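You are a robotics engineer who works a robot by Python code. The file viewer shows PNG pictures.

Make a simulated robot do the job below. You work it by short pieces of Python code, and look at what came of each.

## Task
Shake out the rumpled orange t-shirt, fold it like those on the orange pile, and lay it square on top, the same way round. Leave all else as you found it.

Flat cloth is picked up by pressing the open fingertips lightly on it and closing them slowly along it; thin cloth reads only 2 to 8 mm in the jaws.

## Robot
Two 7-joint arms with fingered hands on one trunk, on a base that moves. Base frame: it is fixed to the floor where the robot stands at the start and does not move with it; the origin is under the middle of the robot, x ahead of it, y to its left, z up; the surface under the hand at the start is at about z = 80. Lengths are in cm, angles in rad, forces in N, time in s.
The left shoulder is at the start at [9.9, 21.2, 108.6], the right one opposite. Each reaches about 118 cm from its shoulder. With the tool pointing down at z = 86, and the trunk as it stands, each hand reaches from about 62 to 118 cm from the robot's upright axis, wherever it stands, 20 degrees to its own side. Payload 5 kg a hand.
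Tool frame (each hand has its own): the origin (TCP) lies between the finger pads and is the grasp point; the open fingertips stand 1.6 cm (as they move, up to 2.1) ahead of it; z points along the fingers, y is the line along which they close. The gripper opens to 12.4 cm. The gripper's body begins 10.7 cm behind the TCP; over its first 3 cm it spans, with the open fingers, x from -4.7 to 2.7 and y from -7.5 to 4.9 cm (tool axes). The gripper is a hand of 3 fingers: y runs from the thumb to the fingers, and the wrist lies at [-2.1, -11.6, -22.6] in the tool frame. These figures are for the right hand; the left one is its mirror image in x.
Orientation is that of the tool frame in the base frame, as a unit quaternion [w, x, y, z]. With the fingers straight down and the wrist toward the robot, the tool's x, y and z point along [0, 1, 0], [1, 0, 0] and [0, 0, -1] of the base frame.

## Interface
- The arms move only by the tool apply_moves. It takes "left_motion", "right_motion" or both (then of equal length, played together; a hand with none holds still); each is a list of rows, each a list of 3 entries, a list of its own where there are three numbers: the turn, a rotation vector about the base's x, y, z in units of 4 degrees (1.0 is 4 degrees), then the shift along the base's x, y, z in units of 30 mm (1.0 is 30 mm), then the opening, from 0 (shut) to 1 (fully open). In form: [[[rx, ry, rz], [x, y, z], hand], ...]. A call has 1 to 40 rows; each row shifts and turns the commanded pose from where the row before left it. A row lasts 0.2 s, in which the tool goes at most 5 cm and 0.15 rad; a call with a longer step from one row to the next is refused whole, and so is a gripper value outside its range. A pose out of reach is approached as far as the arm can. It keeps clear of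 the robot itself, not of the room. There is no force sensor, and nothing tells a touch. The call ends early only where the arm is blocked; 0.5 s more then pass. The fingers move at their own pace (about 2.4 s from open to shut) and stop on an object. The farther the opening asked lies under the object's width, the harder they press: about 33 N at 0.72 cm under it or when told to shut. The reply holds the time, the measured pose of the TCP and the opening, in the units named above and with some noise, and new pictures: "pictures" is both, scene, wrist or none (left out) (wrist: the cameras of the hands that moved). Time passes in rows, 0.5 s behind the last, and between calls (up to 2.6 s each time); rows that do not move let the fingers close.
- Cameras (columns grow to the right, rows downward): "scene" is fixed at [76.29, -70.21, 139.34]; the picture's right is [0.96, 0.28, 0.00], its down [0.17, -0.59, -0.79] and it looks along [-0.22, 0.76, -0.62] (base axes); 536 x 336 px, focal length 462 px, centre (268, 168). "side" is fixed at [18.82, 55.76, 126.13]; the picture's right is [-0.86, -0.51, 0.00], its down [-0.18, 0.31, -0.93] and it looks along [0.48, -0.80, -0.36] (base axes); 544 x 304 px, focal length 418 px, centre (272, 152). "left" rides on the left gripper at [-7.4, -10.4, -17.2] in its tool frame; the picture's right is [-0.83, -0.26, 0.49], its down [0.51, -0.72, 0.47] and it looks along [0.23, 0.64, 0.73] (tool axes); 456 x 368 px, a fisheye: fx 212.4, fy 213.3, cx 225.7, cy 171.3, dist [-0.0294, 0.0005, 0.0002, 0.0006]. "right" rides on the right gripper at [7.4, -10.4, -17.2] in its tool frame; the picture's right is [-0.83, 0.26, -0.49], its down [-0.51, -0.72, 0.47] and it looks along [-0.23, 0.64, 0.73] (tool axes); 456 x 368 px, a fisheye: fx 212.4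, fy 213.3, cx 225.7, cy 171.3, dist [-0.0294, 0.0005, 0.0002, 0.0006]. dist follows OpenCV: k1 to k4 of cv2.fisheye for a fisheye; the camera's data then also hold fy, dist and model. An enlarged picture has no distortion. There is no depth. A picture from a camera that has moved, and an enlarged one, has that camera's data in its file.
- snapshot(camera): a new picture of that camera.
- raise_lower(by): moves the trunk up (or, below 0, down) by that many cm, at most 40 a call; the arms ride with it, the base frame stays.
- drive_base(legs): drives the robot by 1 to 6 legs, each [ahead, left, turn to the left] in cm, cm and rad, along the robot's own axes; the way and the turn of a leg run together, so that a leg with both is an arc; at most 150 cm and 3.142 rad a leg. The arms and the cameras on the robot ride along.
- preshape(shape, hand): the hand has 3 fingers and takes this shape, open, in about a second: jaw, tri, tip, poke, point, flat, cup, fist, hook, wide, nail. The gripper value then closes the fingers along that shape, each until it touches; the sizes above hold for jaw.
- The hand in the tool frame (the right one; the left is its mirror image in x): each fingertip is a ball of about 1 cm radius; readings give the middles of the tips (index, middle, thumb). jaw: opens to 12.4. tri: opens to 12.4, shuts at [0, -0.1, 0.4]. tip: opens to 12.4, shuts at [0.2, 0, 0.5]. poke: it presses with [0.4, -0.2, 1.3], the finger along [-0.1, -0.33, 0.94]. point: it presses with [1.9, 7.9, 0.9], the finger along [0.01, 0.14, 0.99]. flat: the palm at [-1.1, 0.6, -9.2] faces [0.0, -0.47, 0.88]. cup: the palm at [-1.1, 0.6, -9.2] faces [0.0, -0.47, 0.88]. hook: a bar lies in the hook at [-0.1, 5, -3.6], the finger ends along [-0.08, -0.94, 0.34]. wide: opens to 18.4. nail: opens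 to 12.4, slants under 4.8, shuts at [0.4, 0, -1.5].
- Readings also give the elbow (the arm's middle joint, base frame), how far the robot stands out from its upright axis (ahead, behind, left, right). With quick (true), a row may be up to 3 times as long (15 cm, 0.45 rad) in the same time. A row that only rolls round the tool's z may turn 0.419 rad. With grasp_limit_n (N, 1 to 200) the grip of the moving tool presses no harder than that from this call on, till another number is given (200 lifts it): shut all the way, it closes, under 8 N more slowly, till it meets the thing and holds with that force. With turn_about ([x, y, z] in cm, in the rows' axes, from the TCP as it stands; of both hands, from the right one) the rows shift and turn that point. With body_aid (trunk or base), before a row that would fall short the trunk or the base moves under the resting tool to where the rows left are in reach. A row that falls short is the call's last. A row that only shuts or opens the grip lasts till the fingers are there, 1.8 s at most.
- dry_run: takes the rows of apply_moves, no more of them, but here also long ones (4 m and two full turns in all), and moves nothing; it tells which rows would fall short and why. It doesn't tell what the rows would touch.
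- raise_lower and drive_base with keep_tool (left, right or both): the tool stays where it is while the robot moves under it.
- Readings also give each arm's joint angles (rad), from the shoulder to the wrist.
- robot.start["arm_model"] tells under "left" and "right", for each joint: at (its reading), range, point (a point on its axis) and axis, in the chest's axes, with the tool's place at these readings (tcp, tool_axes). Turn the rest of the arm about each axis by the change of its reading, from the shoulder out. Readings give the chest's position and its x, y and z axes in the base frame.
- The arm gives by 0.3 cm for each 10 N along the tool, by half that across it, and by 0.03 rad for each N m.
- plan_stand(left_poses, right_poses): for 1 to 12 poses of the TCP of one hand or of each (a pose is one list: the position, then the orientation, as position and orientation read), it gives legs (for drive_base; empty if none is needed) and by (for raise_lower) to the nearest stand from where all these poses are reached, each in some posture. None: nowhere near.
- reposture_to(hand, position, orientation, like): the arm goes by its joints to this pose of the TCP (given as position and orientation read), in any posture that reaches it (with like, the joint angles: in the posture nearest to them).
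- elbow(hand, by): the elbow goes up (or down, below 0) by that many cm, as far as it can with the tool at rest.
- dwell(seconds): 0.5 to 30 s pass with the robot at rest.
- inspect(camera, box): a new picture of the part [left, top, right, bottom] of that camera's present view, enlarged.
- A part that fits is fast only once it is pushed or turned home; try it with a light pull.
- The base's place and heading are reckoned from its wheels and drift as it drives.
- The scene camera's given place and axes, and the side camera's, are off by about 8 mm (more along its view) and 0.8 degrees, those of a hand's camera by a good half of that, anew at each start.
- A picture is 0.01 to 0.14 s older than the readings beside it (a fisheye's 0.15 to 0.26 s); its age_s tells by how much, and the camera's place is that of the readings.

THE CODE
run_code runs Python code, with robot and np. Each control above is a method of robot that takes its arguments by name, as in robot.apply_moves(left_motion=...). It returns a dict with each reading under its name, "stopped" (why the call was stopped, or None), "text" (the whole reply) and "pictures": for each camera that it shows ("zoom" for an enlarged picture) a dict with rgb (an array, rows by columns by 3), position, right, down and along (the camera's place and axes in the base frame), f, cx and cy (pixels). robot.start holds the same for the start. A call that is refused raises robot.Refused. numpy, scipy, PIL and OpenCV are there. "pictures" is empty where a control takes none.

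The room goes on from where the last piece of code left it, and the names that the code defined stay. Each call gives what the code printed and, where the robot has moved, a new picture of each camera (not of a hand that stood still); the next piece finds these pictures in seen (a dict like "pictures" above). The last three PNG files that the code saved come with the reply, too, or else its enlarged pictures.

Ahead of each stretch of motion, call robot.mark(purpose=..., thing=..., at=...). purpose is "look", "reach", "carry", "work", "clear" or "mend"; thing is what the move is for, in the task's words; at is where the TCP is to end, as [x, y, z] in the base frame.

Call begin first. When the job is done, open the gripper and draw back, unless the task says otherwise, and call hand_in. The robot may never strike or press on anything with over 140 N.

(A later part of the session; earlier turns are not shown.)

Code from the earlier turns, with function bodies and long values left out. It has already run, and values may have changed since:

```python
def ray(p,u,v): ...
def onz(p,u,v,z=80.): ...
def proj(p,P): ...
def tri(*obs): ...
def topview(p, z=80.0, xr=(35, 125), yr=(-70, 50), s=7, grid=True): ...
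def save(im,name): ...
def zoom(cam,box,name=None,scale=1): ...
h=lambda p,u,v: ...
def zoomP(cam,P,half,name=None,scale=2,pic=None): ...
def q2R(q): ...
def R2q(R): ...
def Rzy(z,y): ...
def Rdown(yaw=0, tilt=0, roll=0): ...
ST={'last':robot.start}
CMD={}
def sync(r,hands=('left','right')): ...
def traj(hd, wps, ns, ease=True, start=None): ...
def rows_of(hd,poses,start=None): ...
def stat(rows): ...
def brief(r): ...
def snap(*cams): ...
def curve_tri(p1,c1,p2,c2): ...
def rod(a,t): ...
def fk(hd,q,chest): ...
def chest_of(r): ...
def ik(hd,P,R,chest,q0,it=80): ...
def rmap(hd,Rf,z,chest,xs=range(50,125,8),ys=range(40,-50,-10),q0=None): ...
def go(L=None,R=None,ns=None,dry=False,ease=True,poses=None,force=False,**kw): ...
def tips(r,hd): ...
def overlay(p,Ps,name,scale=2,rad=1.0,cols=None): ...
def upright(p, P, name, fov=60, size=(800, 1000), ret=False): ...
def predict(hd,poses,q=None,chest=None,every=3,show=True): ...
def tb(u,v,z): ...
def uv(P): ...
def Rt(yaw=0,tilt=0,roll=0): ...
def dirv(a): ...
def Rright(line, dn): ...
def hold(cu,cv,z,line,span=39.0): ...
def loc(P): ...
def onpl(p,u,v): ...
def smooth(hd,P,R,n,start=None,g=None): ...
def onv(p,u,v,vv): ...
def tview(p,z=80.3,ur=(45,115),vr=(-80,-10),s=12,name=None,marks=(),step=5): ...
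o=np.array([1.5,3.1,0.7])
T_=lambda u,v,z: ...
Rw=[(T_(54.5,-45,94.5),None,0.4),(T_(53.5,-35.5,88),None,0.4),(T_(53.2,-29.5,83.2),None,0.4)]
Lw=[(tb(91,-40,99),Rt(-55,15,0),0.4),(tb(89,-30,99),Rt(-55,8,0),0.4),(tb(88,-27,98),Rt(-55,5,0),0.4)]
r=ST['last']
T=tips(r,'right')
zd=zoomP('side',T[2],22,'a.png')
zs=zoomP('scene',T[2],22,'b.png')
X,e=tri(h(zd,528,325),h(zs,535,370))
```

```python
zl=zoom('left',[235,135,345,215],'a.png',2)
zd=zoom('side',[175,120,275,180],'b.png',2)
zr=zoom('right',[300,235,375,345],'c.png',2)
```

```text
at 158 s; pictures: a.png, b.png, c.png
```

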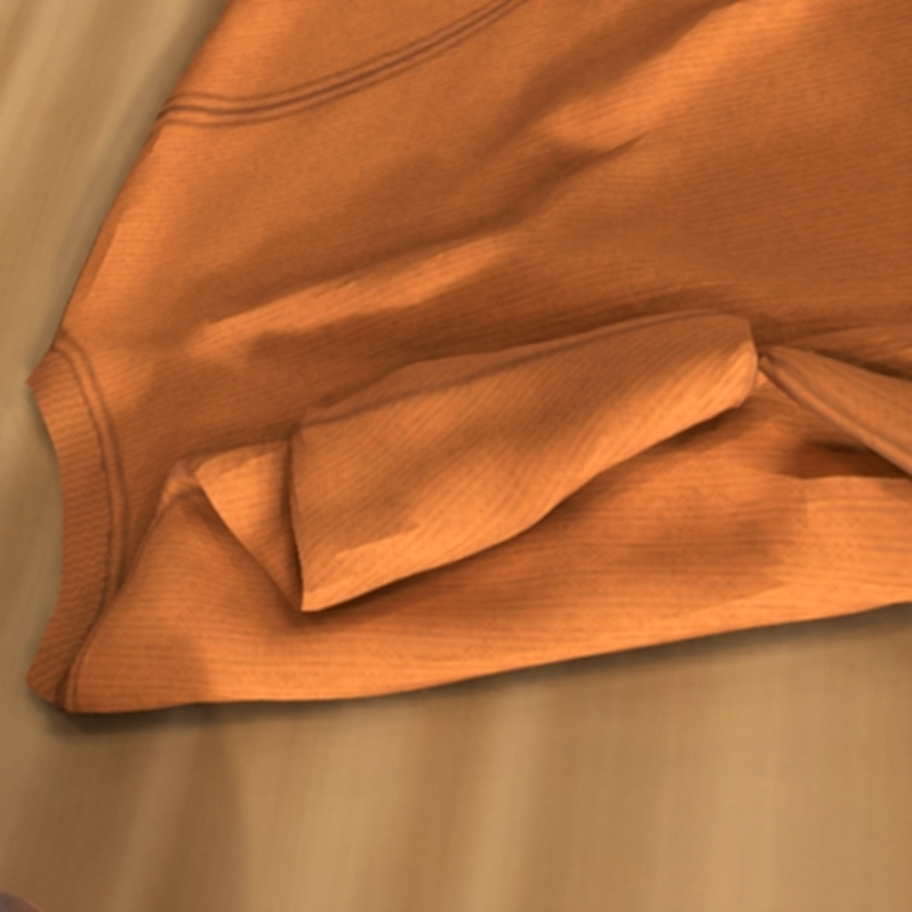

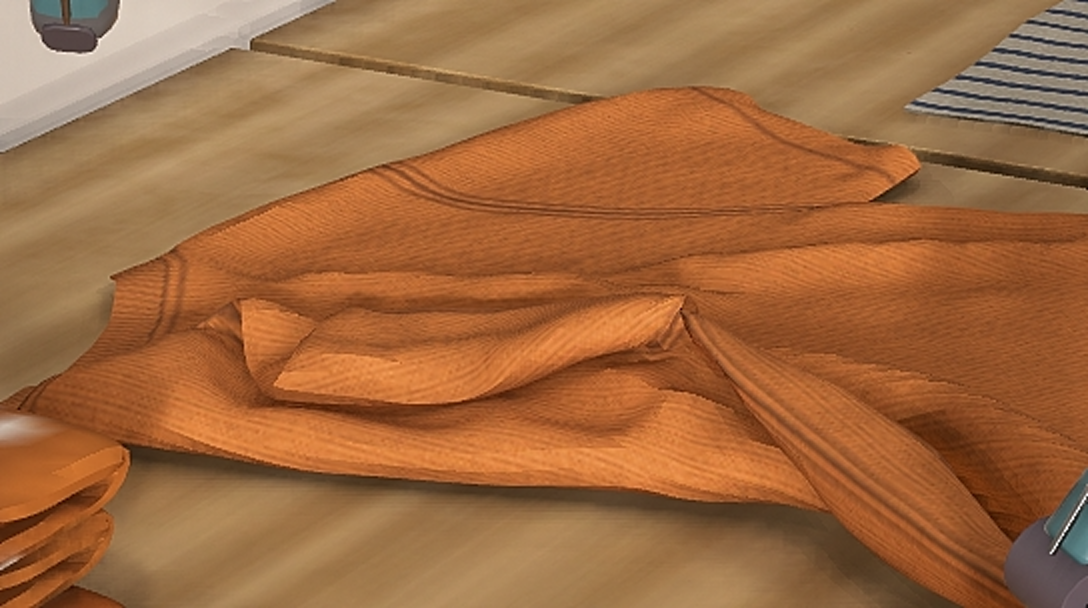

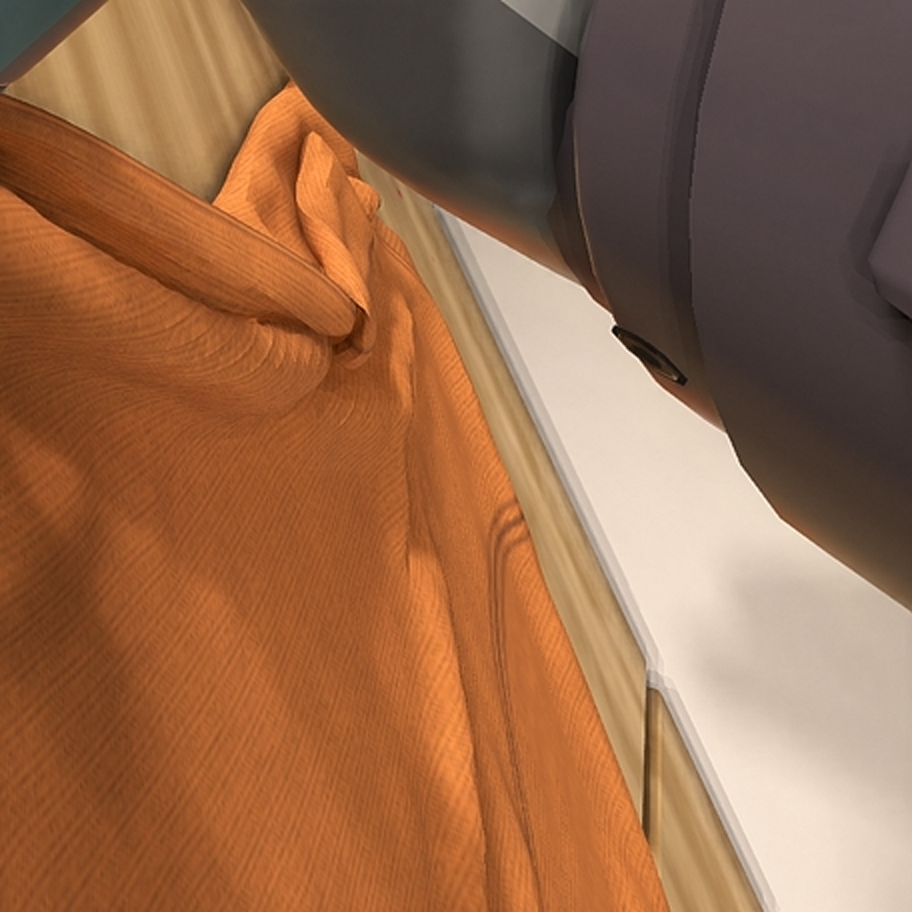

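```python
pts={
'ridge corner':[h(zl,305,608),h(zd,273,388),h(zr,312,132)],
'ridge corner2':[h(zl,305,608),h(zr,312,132)],
'shoulder':[h(zl,195,468),h(zd,243,298)],
'armpit':[h(zl,760,355),h(zd,685,300),h(zr,360,310)],
'ridge mid':[h(zl,525,528),h(zd,455,400)],
'collarR':[h(zl,27,382),h(zd,110,275)],
'cuff':[h(zl,305,412),h(zd,345,307)],
}
for k,v in pts.items():
    X,e=tri(*v); print(k,uv(X),e)
```

```text
ridge corner [ 89.62 -36.62  82.2 ] [0.07, 0.14, 0.12]
ridge corner2 [ 89.73 -36.63  82.05] [0.0, 0.0]
shoulder [ 92.86 -39.9   83.39] [0.07, 0.07]
armpit [ 79.62 -42.01  84.51] [0.2, 0.26, 0.13]
ridge mid [ 84.93 -38.91  81.97] [0.15, 0.15]
collarR [100.8  -44.31  81.35] [0.06, 0.06]
cuff [ 90.56 -41.87  82.81] [0.07, 0.07]
at 158 s; pictures: none, as the robot has not moved
```

```python
RG=Rt(-64,10,0); PG=tb(88.8,-38.2,83.05)
Lw=[(PG+[0,0,5],RG,0.26),(PG,RG,0.26),(PG,RG,0.0),(None,None,0.0),(tb(90,-35,88),RG,0)]
if go(L=Lw,ns=[6,4,5,2,4],dry=True):
    robot.mark(purpose='mend',thing='sleeve of the t-shirt, to lay it anew',at=list(PG))
    r=go(L=Lw,ns=[6,4,5,2,4],grasp_limit_n=12)
    zl=zoomP('left',CMD['left'][0]+[-2,-2,-3],75,'a.png')
    zd=zoom('side',[165,110,335,205],'b.png',2)
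```

```text
{'left': (21, 3.48, 0.03)}
every row is in reach
{'left': (21, 3.48, 0.03)}
t 163.1 stopped None
  left [ 92.97 -25.48  88.21] z [ 0.1  -0.15 -0.98] y [ 0.52 -0.84  0.18] gap 0.0 q [ 1.89  0.35 -1.56  1.17  1.77 -0.68 -0.47] elb [ 51.11  15.2  113.82]
  right [ 57.08 -20.65  83.79] z [ 0.2   0.01 -0.98] y [0.39 0.91 0.09] gap 4.98 q [ 1.2   0.8  -1.06  2.32  0.7  -1.14  0.22] elb [ 39.38 -74.41  96.05]
at 165 s; pictures: scene, left, side, a.png, b.png
```

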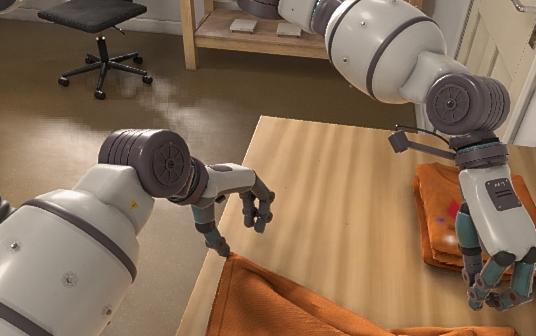

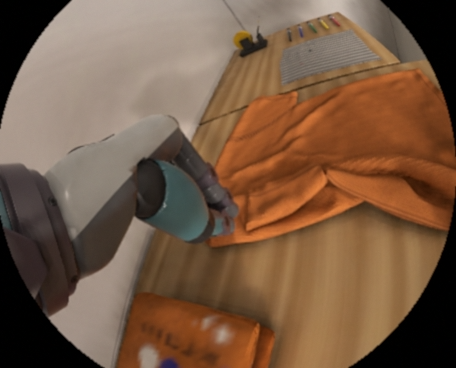

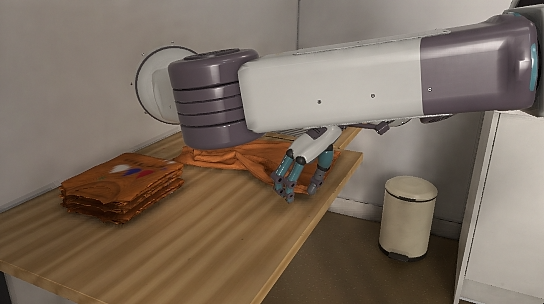

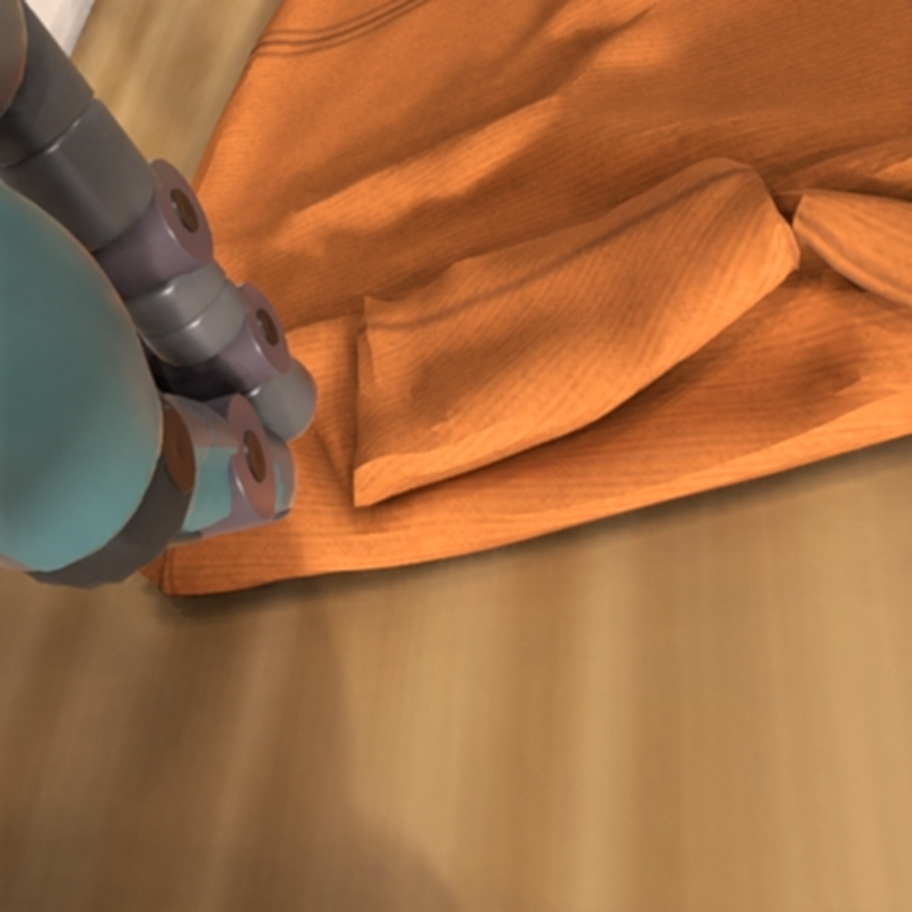

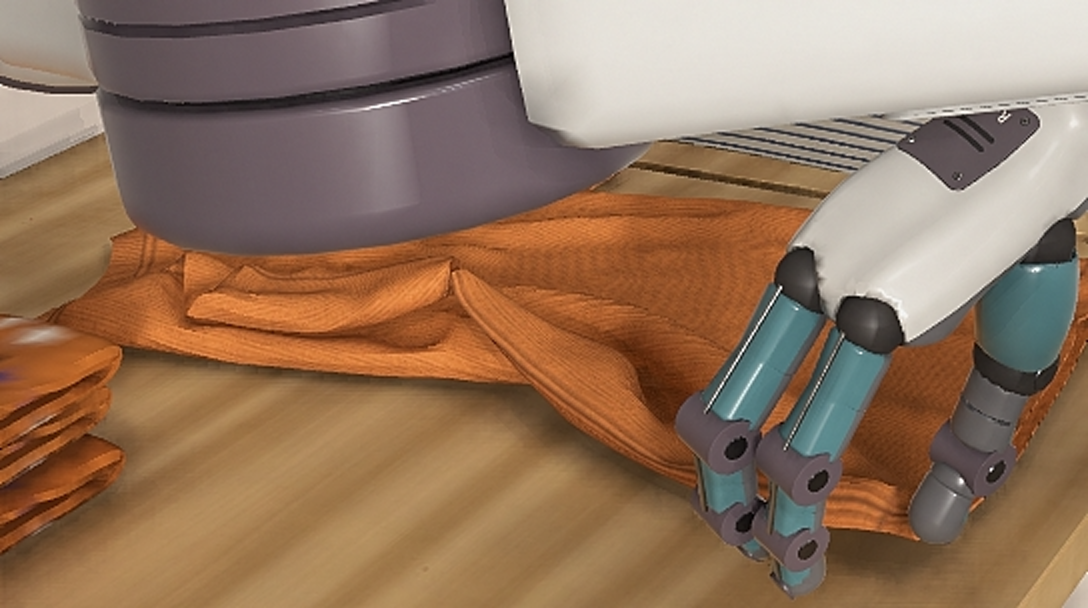

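```python
X,e=tri(h(zl,355,505),h(zd,187,318)); print(uv(X),e)
X,e=tri(h(zl,600,418),h(zd,335,330)); print(uv(X),e)
X,e=tri(h(zl,366,297),h(zd,246,266)); print(uv(X),e)
RG=Rt(-68,14,0); yG=RG.as_matrix()[:,1]
PG=tb(88.5,-38.2,82.6); PG2=tb(88.9,-39.1,82.4)
Lw=[(PG+[0,0,3],RG,0.3),(PG,RG,0.3),(PG2,RG,0.0),(None,None,0.0)]
r=go(L=Lw,ns=[6,4,6,2])
zl=zoomP('left',CMD['left'][0],50,'a.png')
```

```text
[ 90.46 -35.83  82.08] [0.04, 0.04]
[ 84.54 -38.03  81.69] [0.29, 0.29]
[ 91.08 -41.62  82.4 ] [0.09, 0.09]
{'left': (18, 0.99, 0.016)}
t 172.7 stopped None
  left [ 92.2  -29.6   82.48] z [ 0.12 -0.21 -0.97] y [ 0.45 -0.86  0.24] gap 1.24 q [ 1.78  0.29 -1.51  1.1   1.82 -0.63 -0.65] elb [ 51.28  12.23 108.66]
  right [ 57.09 -20.63  83.81] z [ 0.2   0.01 -0.98] y [0.39 0.91 0.09] gap 4.98 q [ 1.2   0.8  -1.06  2.33  0.7  -1.14  0.22] elb [ 39.38 -74.41  96.05]
at 173 s; pictures: scene, left, side, a.png
```

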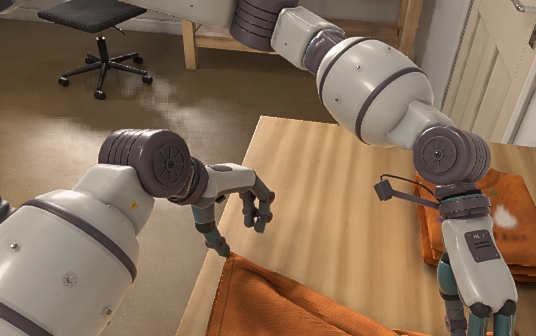

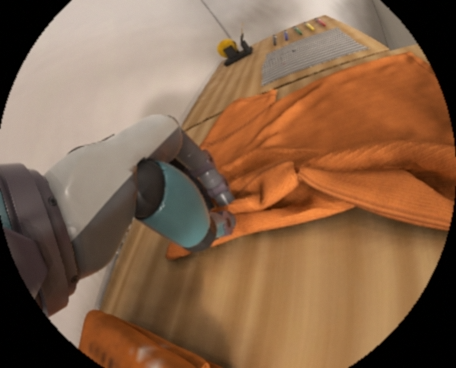

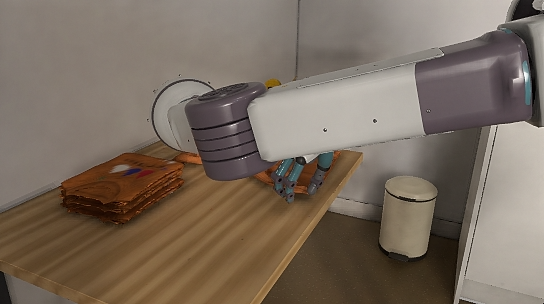

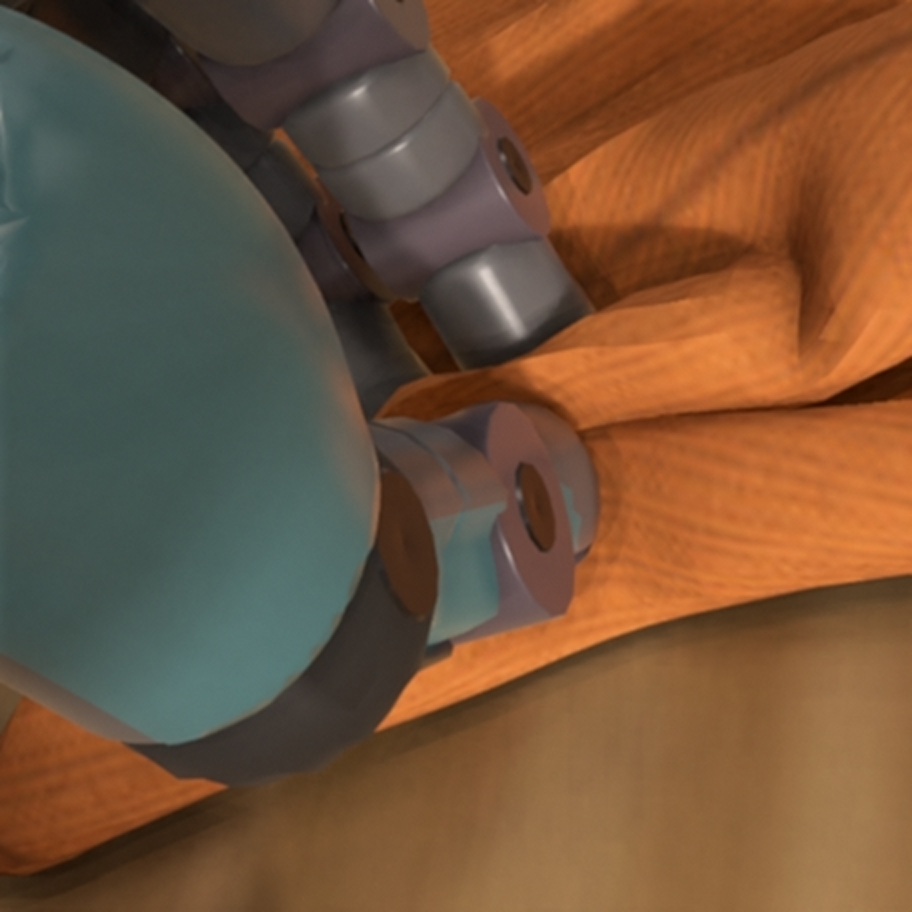

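```python
Lw=[(tb(89.5,-38,87),RG,0),(tb(90,-30,94),RG,0)]
r=go(L=Lw,ns=[4,5])
zl=zoomP('left',CMD['left'][0]+[-2,-2,-4],80,'a.png')
zs=zoom('scene',[380,230,536,336],'b.png',2)
```

```text
{'left': (9, 2.87, 0.0)}
t 175.1 stopped None
  left [ 92.3  -20.61  93.87] z [ 0.12 -0.21 -0.97] y [ 0.45 -0.86  0.24] gap 1.03 q [ 1.89  0.45 -1.45  1.23  1.88 -0.76 -0.64] elb [ 49.12  19.43 114.26]
  right [ 57.09 -20.64  83.79] z [ 0.2   0.01 -0.98] y [0.39 0.91 0.09] gap 4.98 q [ 1.2   0.8  -1.06  2.33  0.7  -1.14  0.22] elb [ 39.38 -74.41  96.05]
at 175 s; pictures: scene, left, side, a.png, b.png
```

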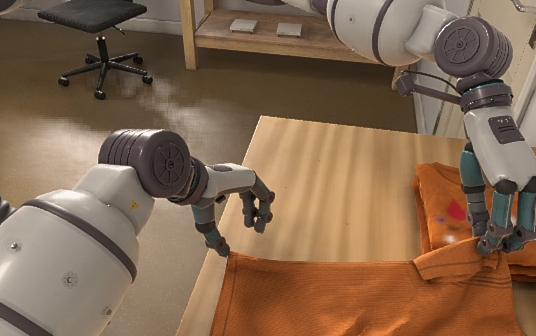

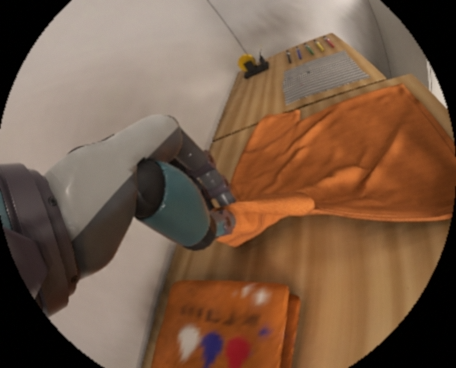

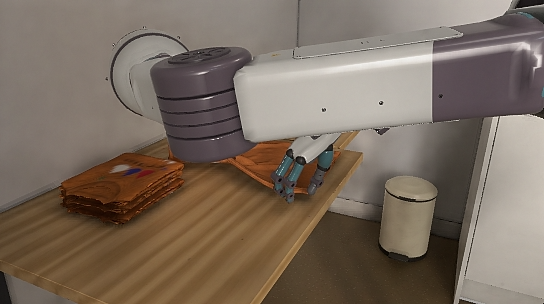

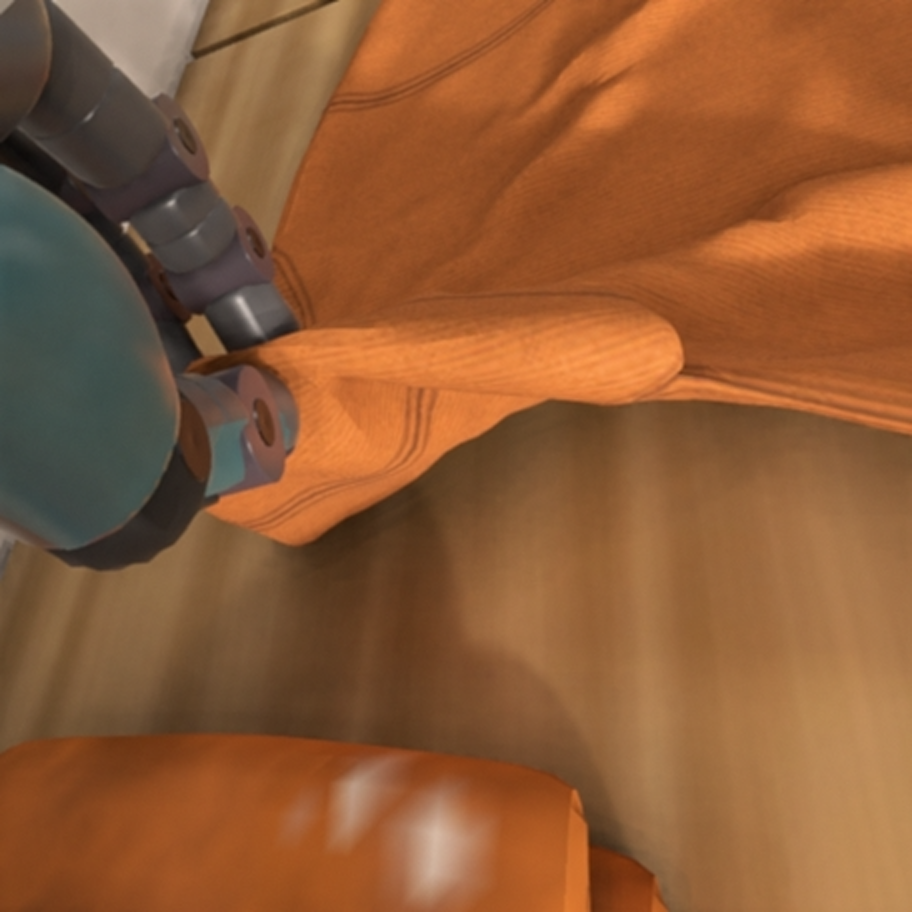

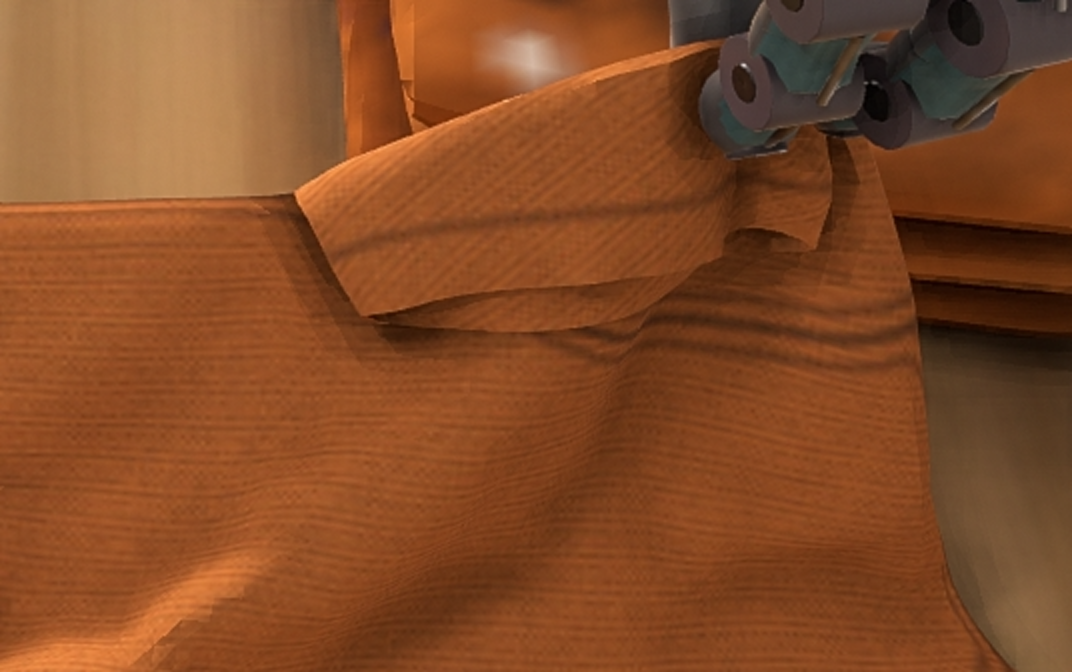

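```python
T=tips(ST['last'],'right')
zd=zoomP('side',T[2],30,'a.png')
zs=zoomP('scene',T[2],35,'b.png')
```

```text
at 175 s; pictures: a.png, b.png
```

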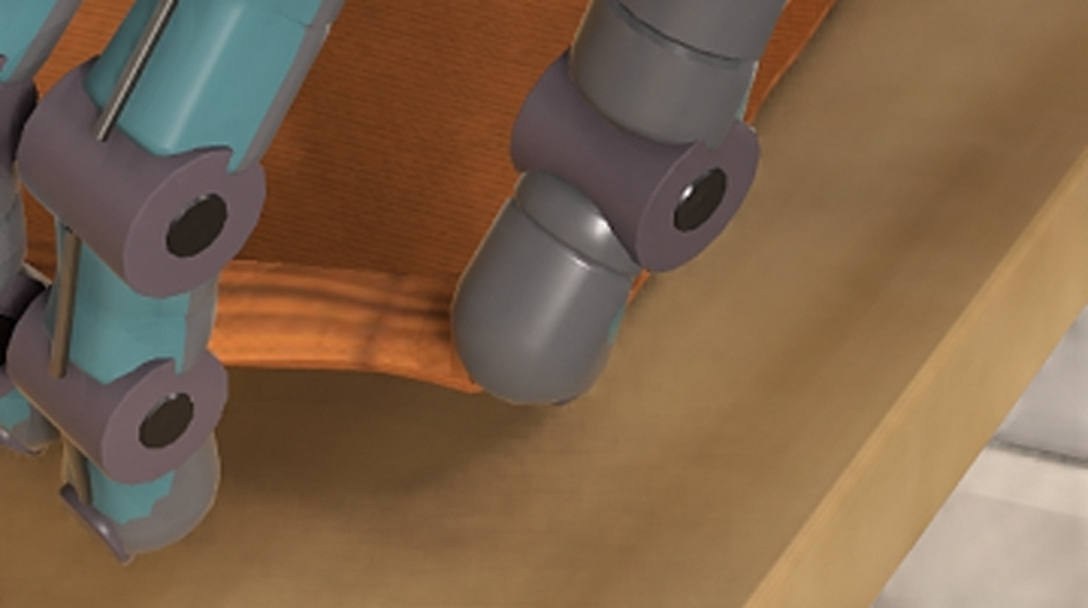

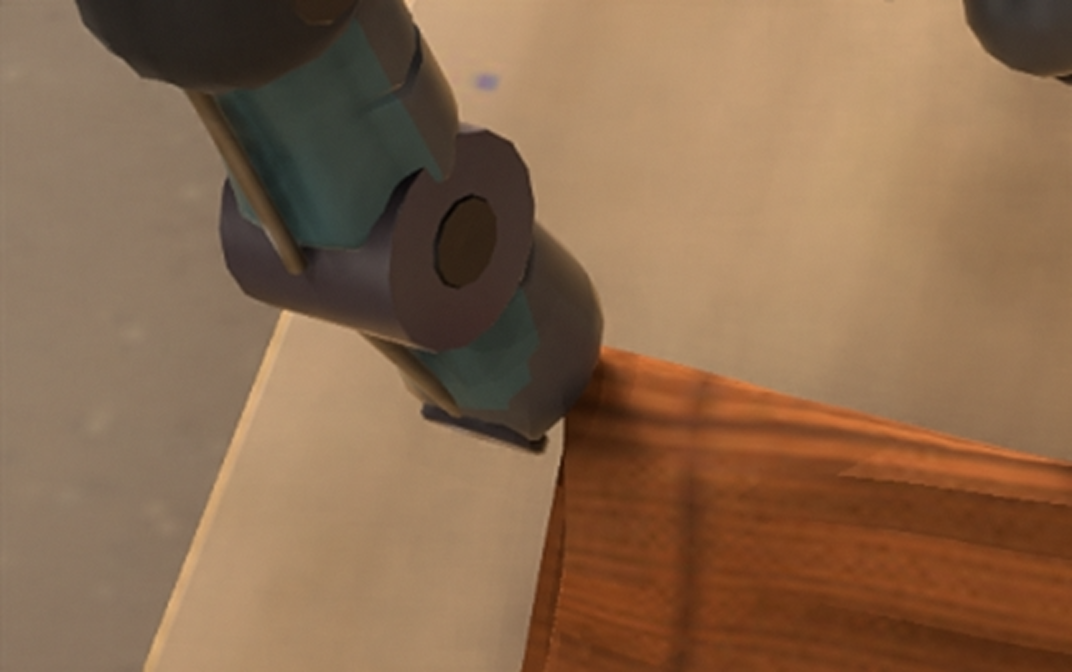

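```python
Pc=CMD['right'][0].copy(); yR=CMD['right'][1].as_matrix()[:,1]
robot.mark(purpose='mend',thing='hem corner caught on the thumb',at=list(Pc+tb(-4,0,1)+2.5*yR))
Rw=[(Pc+tb(-1.5,0,0.3)+2.5*yR,None,0.8),(Pc+tb(-4,0,0.8)+2.5*yR,None,0.8)]
r=go(R=Rw,ns=[5,4])
T=tips(r,'right'); print(uv(T))
zd=zoomP('side',T[2]+[3,0,0],45,'a.png')
zs=zoomP('scene',T[2]+[3,0,0],55,'b.png')
```

```text
{'right': (9, 0.86, 0.0)}
t 177.6 stopped None
  left [ 92.29 -20.62  93.85] z [ 0.12 -0.21 -0.97] y [ 0.45 -0.86  0.24] gap 1.03 q [ 1.89  0.45 -1.45  1.23  1.88 -0.76 -0.64] elb [ 49.12  19.43 114.26]
  right [ 54.06 -18.69  84.65] z [ 0.2   0.01 -0.98] y [0.39 0.92 0.09] gap 9.91 q [ 1.2   0.76 -1.07  2.38  0.65 -1.22  0.27] elb [ 40.4  -72.76  94.94]
[[ 54.07 -18.58  84.51]
 [ 56.08 -19.84  84.98]
 [ 49.01 -29.44  83.85]]
at 178 s; pictures: scene, right, side, a.png, b.png
```

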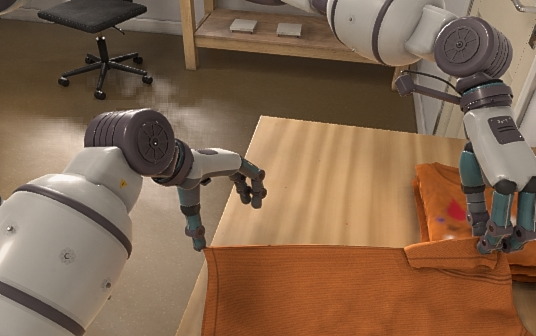

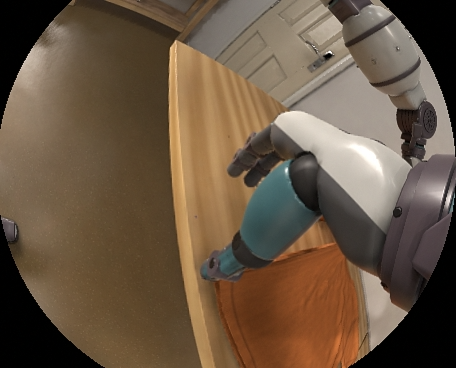

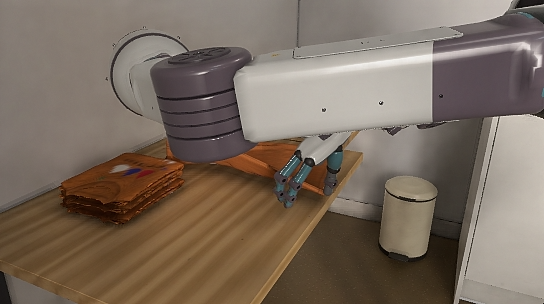

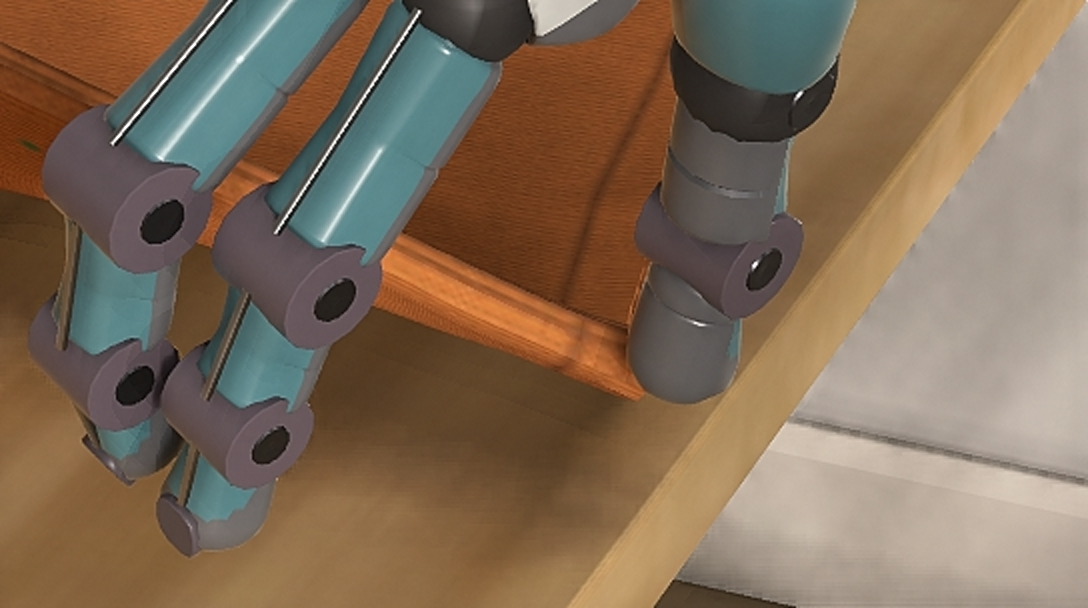

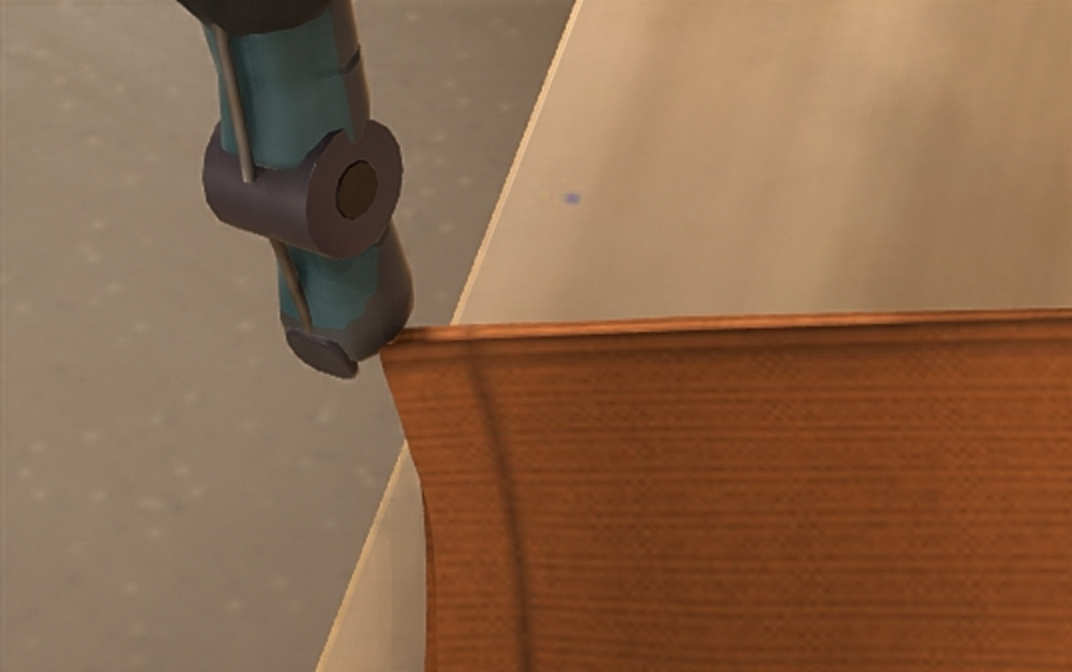

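```python
Pc=CMD['right'][0].copy()
Rw=[(Pc+tb(-3,0,-0.3),None,0.8)]
r=go(R=Rw,ns=[6])
T=tips(r,'right'); print(uv(T), CMD['right'][0], CMD['left'][0])
zs=zoomP('scene',T[2]+[3,0,0],55,'b.png')
zl=zoomP('left',CMD['left'][0]+[-2,-2,-1],60,'a.png')
```

```text
{'right': (6, 0.73, 0.0)}
t 179.7 stopped None
  left [ 92.31 -20.6   93.87] z [ 0.12 -0.21 -0.97] y [ 0.45 -0.86  0.24] gap 1.02 q [ 1.89  0.45 -1.45  1.23  1.88 -0.76 -0.64] elb [ 49.27  19.16 114.49]
  right [ 51.12 -18.86  84.42] z [ 0.2   0.01 -0.98] y [0.39 0.91 0.09] gap 9.82 q [ 1.17  0.77 -1.09  2.44  0.59 -1.24  0.32] elb [ 39.19 -72.66  94.32]
[[ 51.13 -18.46  84.28]
 [ 53.15 -19.71  84.75]
 [ 46.02 -29.27  83.59]] [ 51.14 -19.07  84.61] [ 92.61 -20.59  94.  ]
at 180 s; pictures: scene, right, side, b.png, a.png
```

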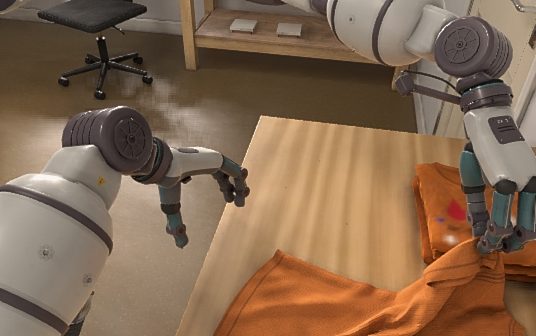

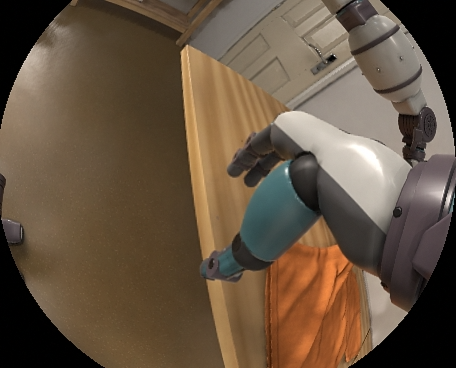

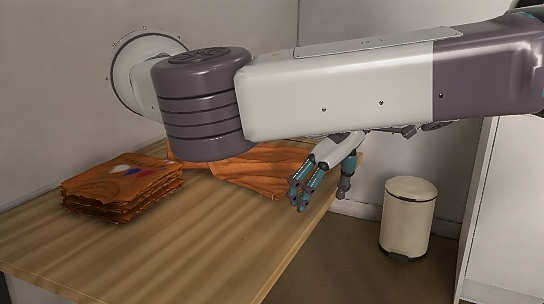

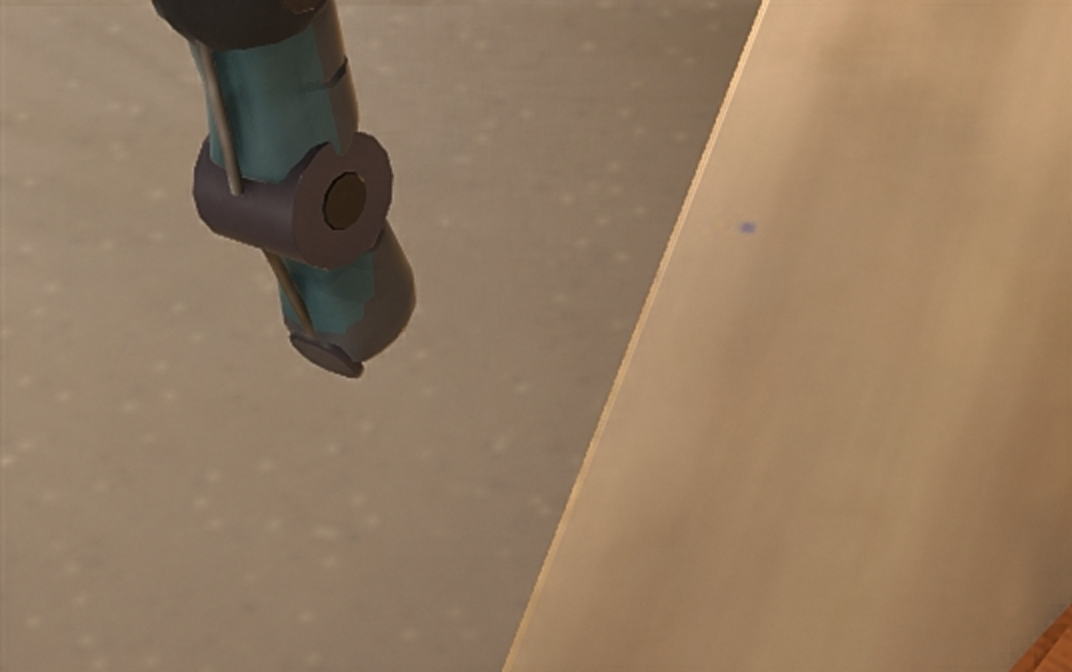

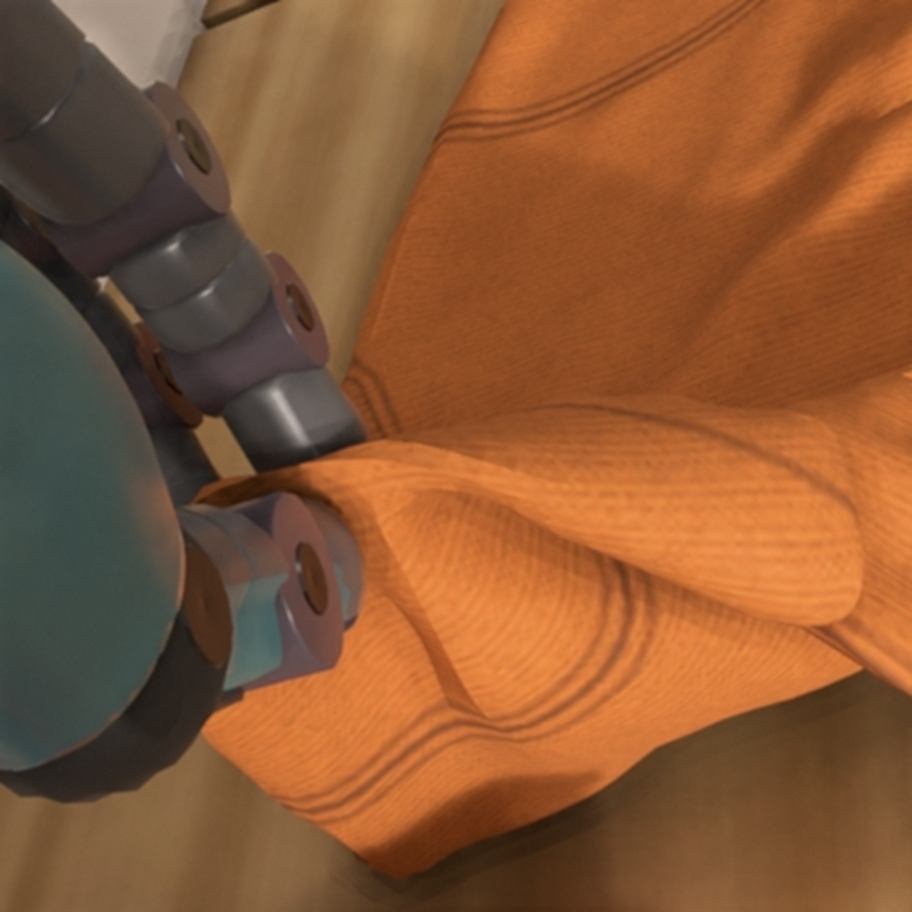

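```python
S10=snap()
tview(S10['scene'],name='a.png',z=80.5,ur=(45,90),vr=(-15,-60),s=18)
zr=zoom('right',[250,230,340,330],'b.png',2)
zs=zoom('scene',[230,235,350,325],'c.png',2)
```

```text
Traceback (most recent call last):
  File "code80", line 3, in <module>
    tview(S10['scene'],name='a.png',z=80.5,ur=(45,90),vr=(-15,-60),s=18)
    ~~~~~^^^^^^^^^^^^^^^^^^^^^^^^^^^^^^^^^^^^^^^^^^^^^^^^^^^^^^^^^^^^^^^
  File "code62", line 7, in tview
    im=cv2.remap(np.ascontiguousarray(p['rgb']),q[...,0],q[...,1],cv2.INTER_CUBIC)
cv2.error: OpenCV(4.12.0) /io/opencv/modules/imgproc/src/imgwarp.cpp:1703: error: (-215:Assertion failed) !_map1.empty() in function 'remap'
at 180 s; pictures: none, as the robot has not moved
```

```python
tview(S10['scene'],name='a.png',z=80.5,ur=(45,90),vr=(-60,-15),s=18)
zr=zoom('right',[250,230,340,330],'b.png',2)
zs=zoom('scene',[230,235,350,325],'c.png',2)
```

```text
at 180 s; pictures: a.png, b.png, c.png
```

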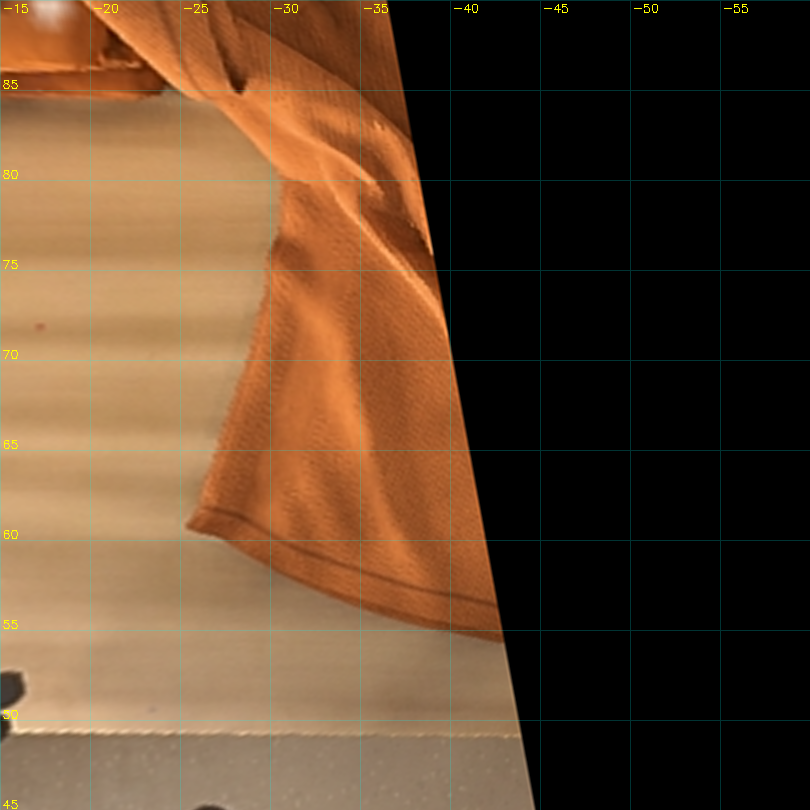

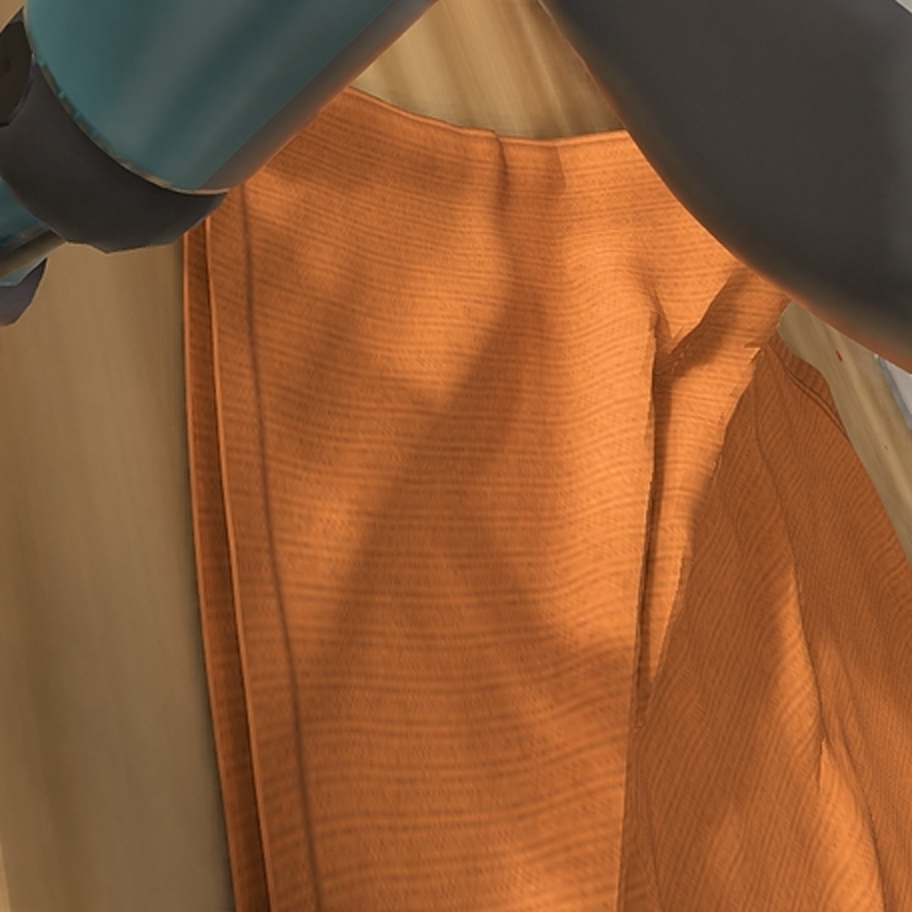

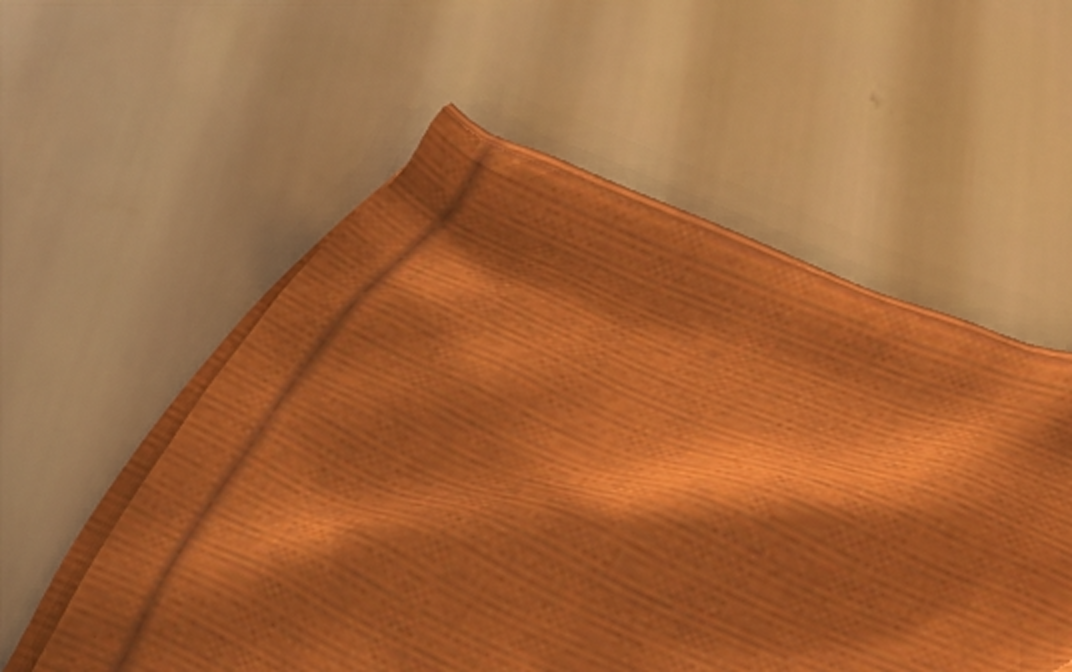

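```python
RGr=Rt(72,0,0); PGr=tb(61.9,-27.8,81.7)
Rw=[(tb(57,-27,87),RGr,0.4),(PGr+[0,0,2.5],RGr,0.28),(PGr,RGr,0.28)]
robot.mark(purpose='mend',thing='hem corner of the t-shirt, to lay it anew',at=list(PGr))
r=go(R=Rw,ns=[5,4,4],grasp_limit_n=12)
print(uv(r['right_position']),uv(tips(r,'right')))
zs=zoomP('scene',PGr,55,'b.png')
zd=zoomP('side',PGr,35,'a.png')
```

```text
{'right': (13, 2.31, 0.056)}
t 182.9 stopped None
  left [ 92.3  -20.6   93.88] z [ 0.12 -0.21 -0.97] y [ 0.45 -0.86  0.24] gap 1.02 q [ 1.89  0.45 -1.45  1.23  1.88 -0.76 -0.64] elb [ 49.08  19.56 114.38]
  right [ 64.42 -21.27  81.61] z [ 0.01  0.01 -1.  ] y [0.21 0.98 0.01] gap 3.52 q [ 1.33  0.75 -1.05  2.    1.2  -1.1  -0.21] elb [ 43.72 -72.01  98.18]
[ 61.89 -27.78  81.61] [[ 61.83 -25.04  81.1 ]
 [ 64.2  -25.72  81.29]
 [ 61.02 -30.32  81.3 ]]
at 183 s; pictures: scene, right, side, b.png, a.png
```

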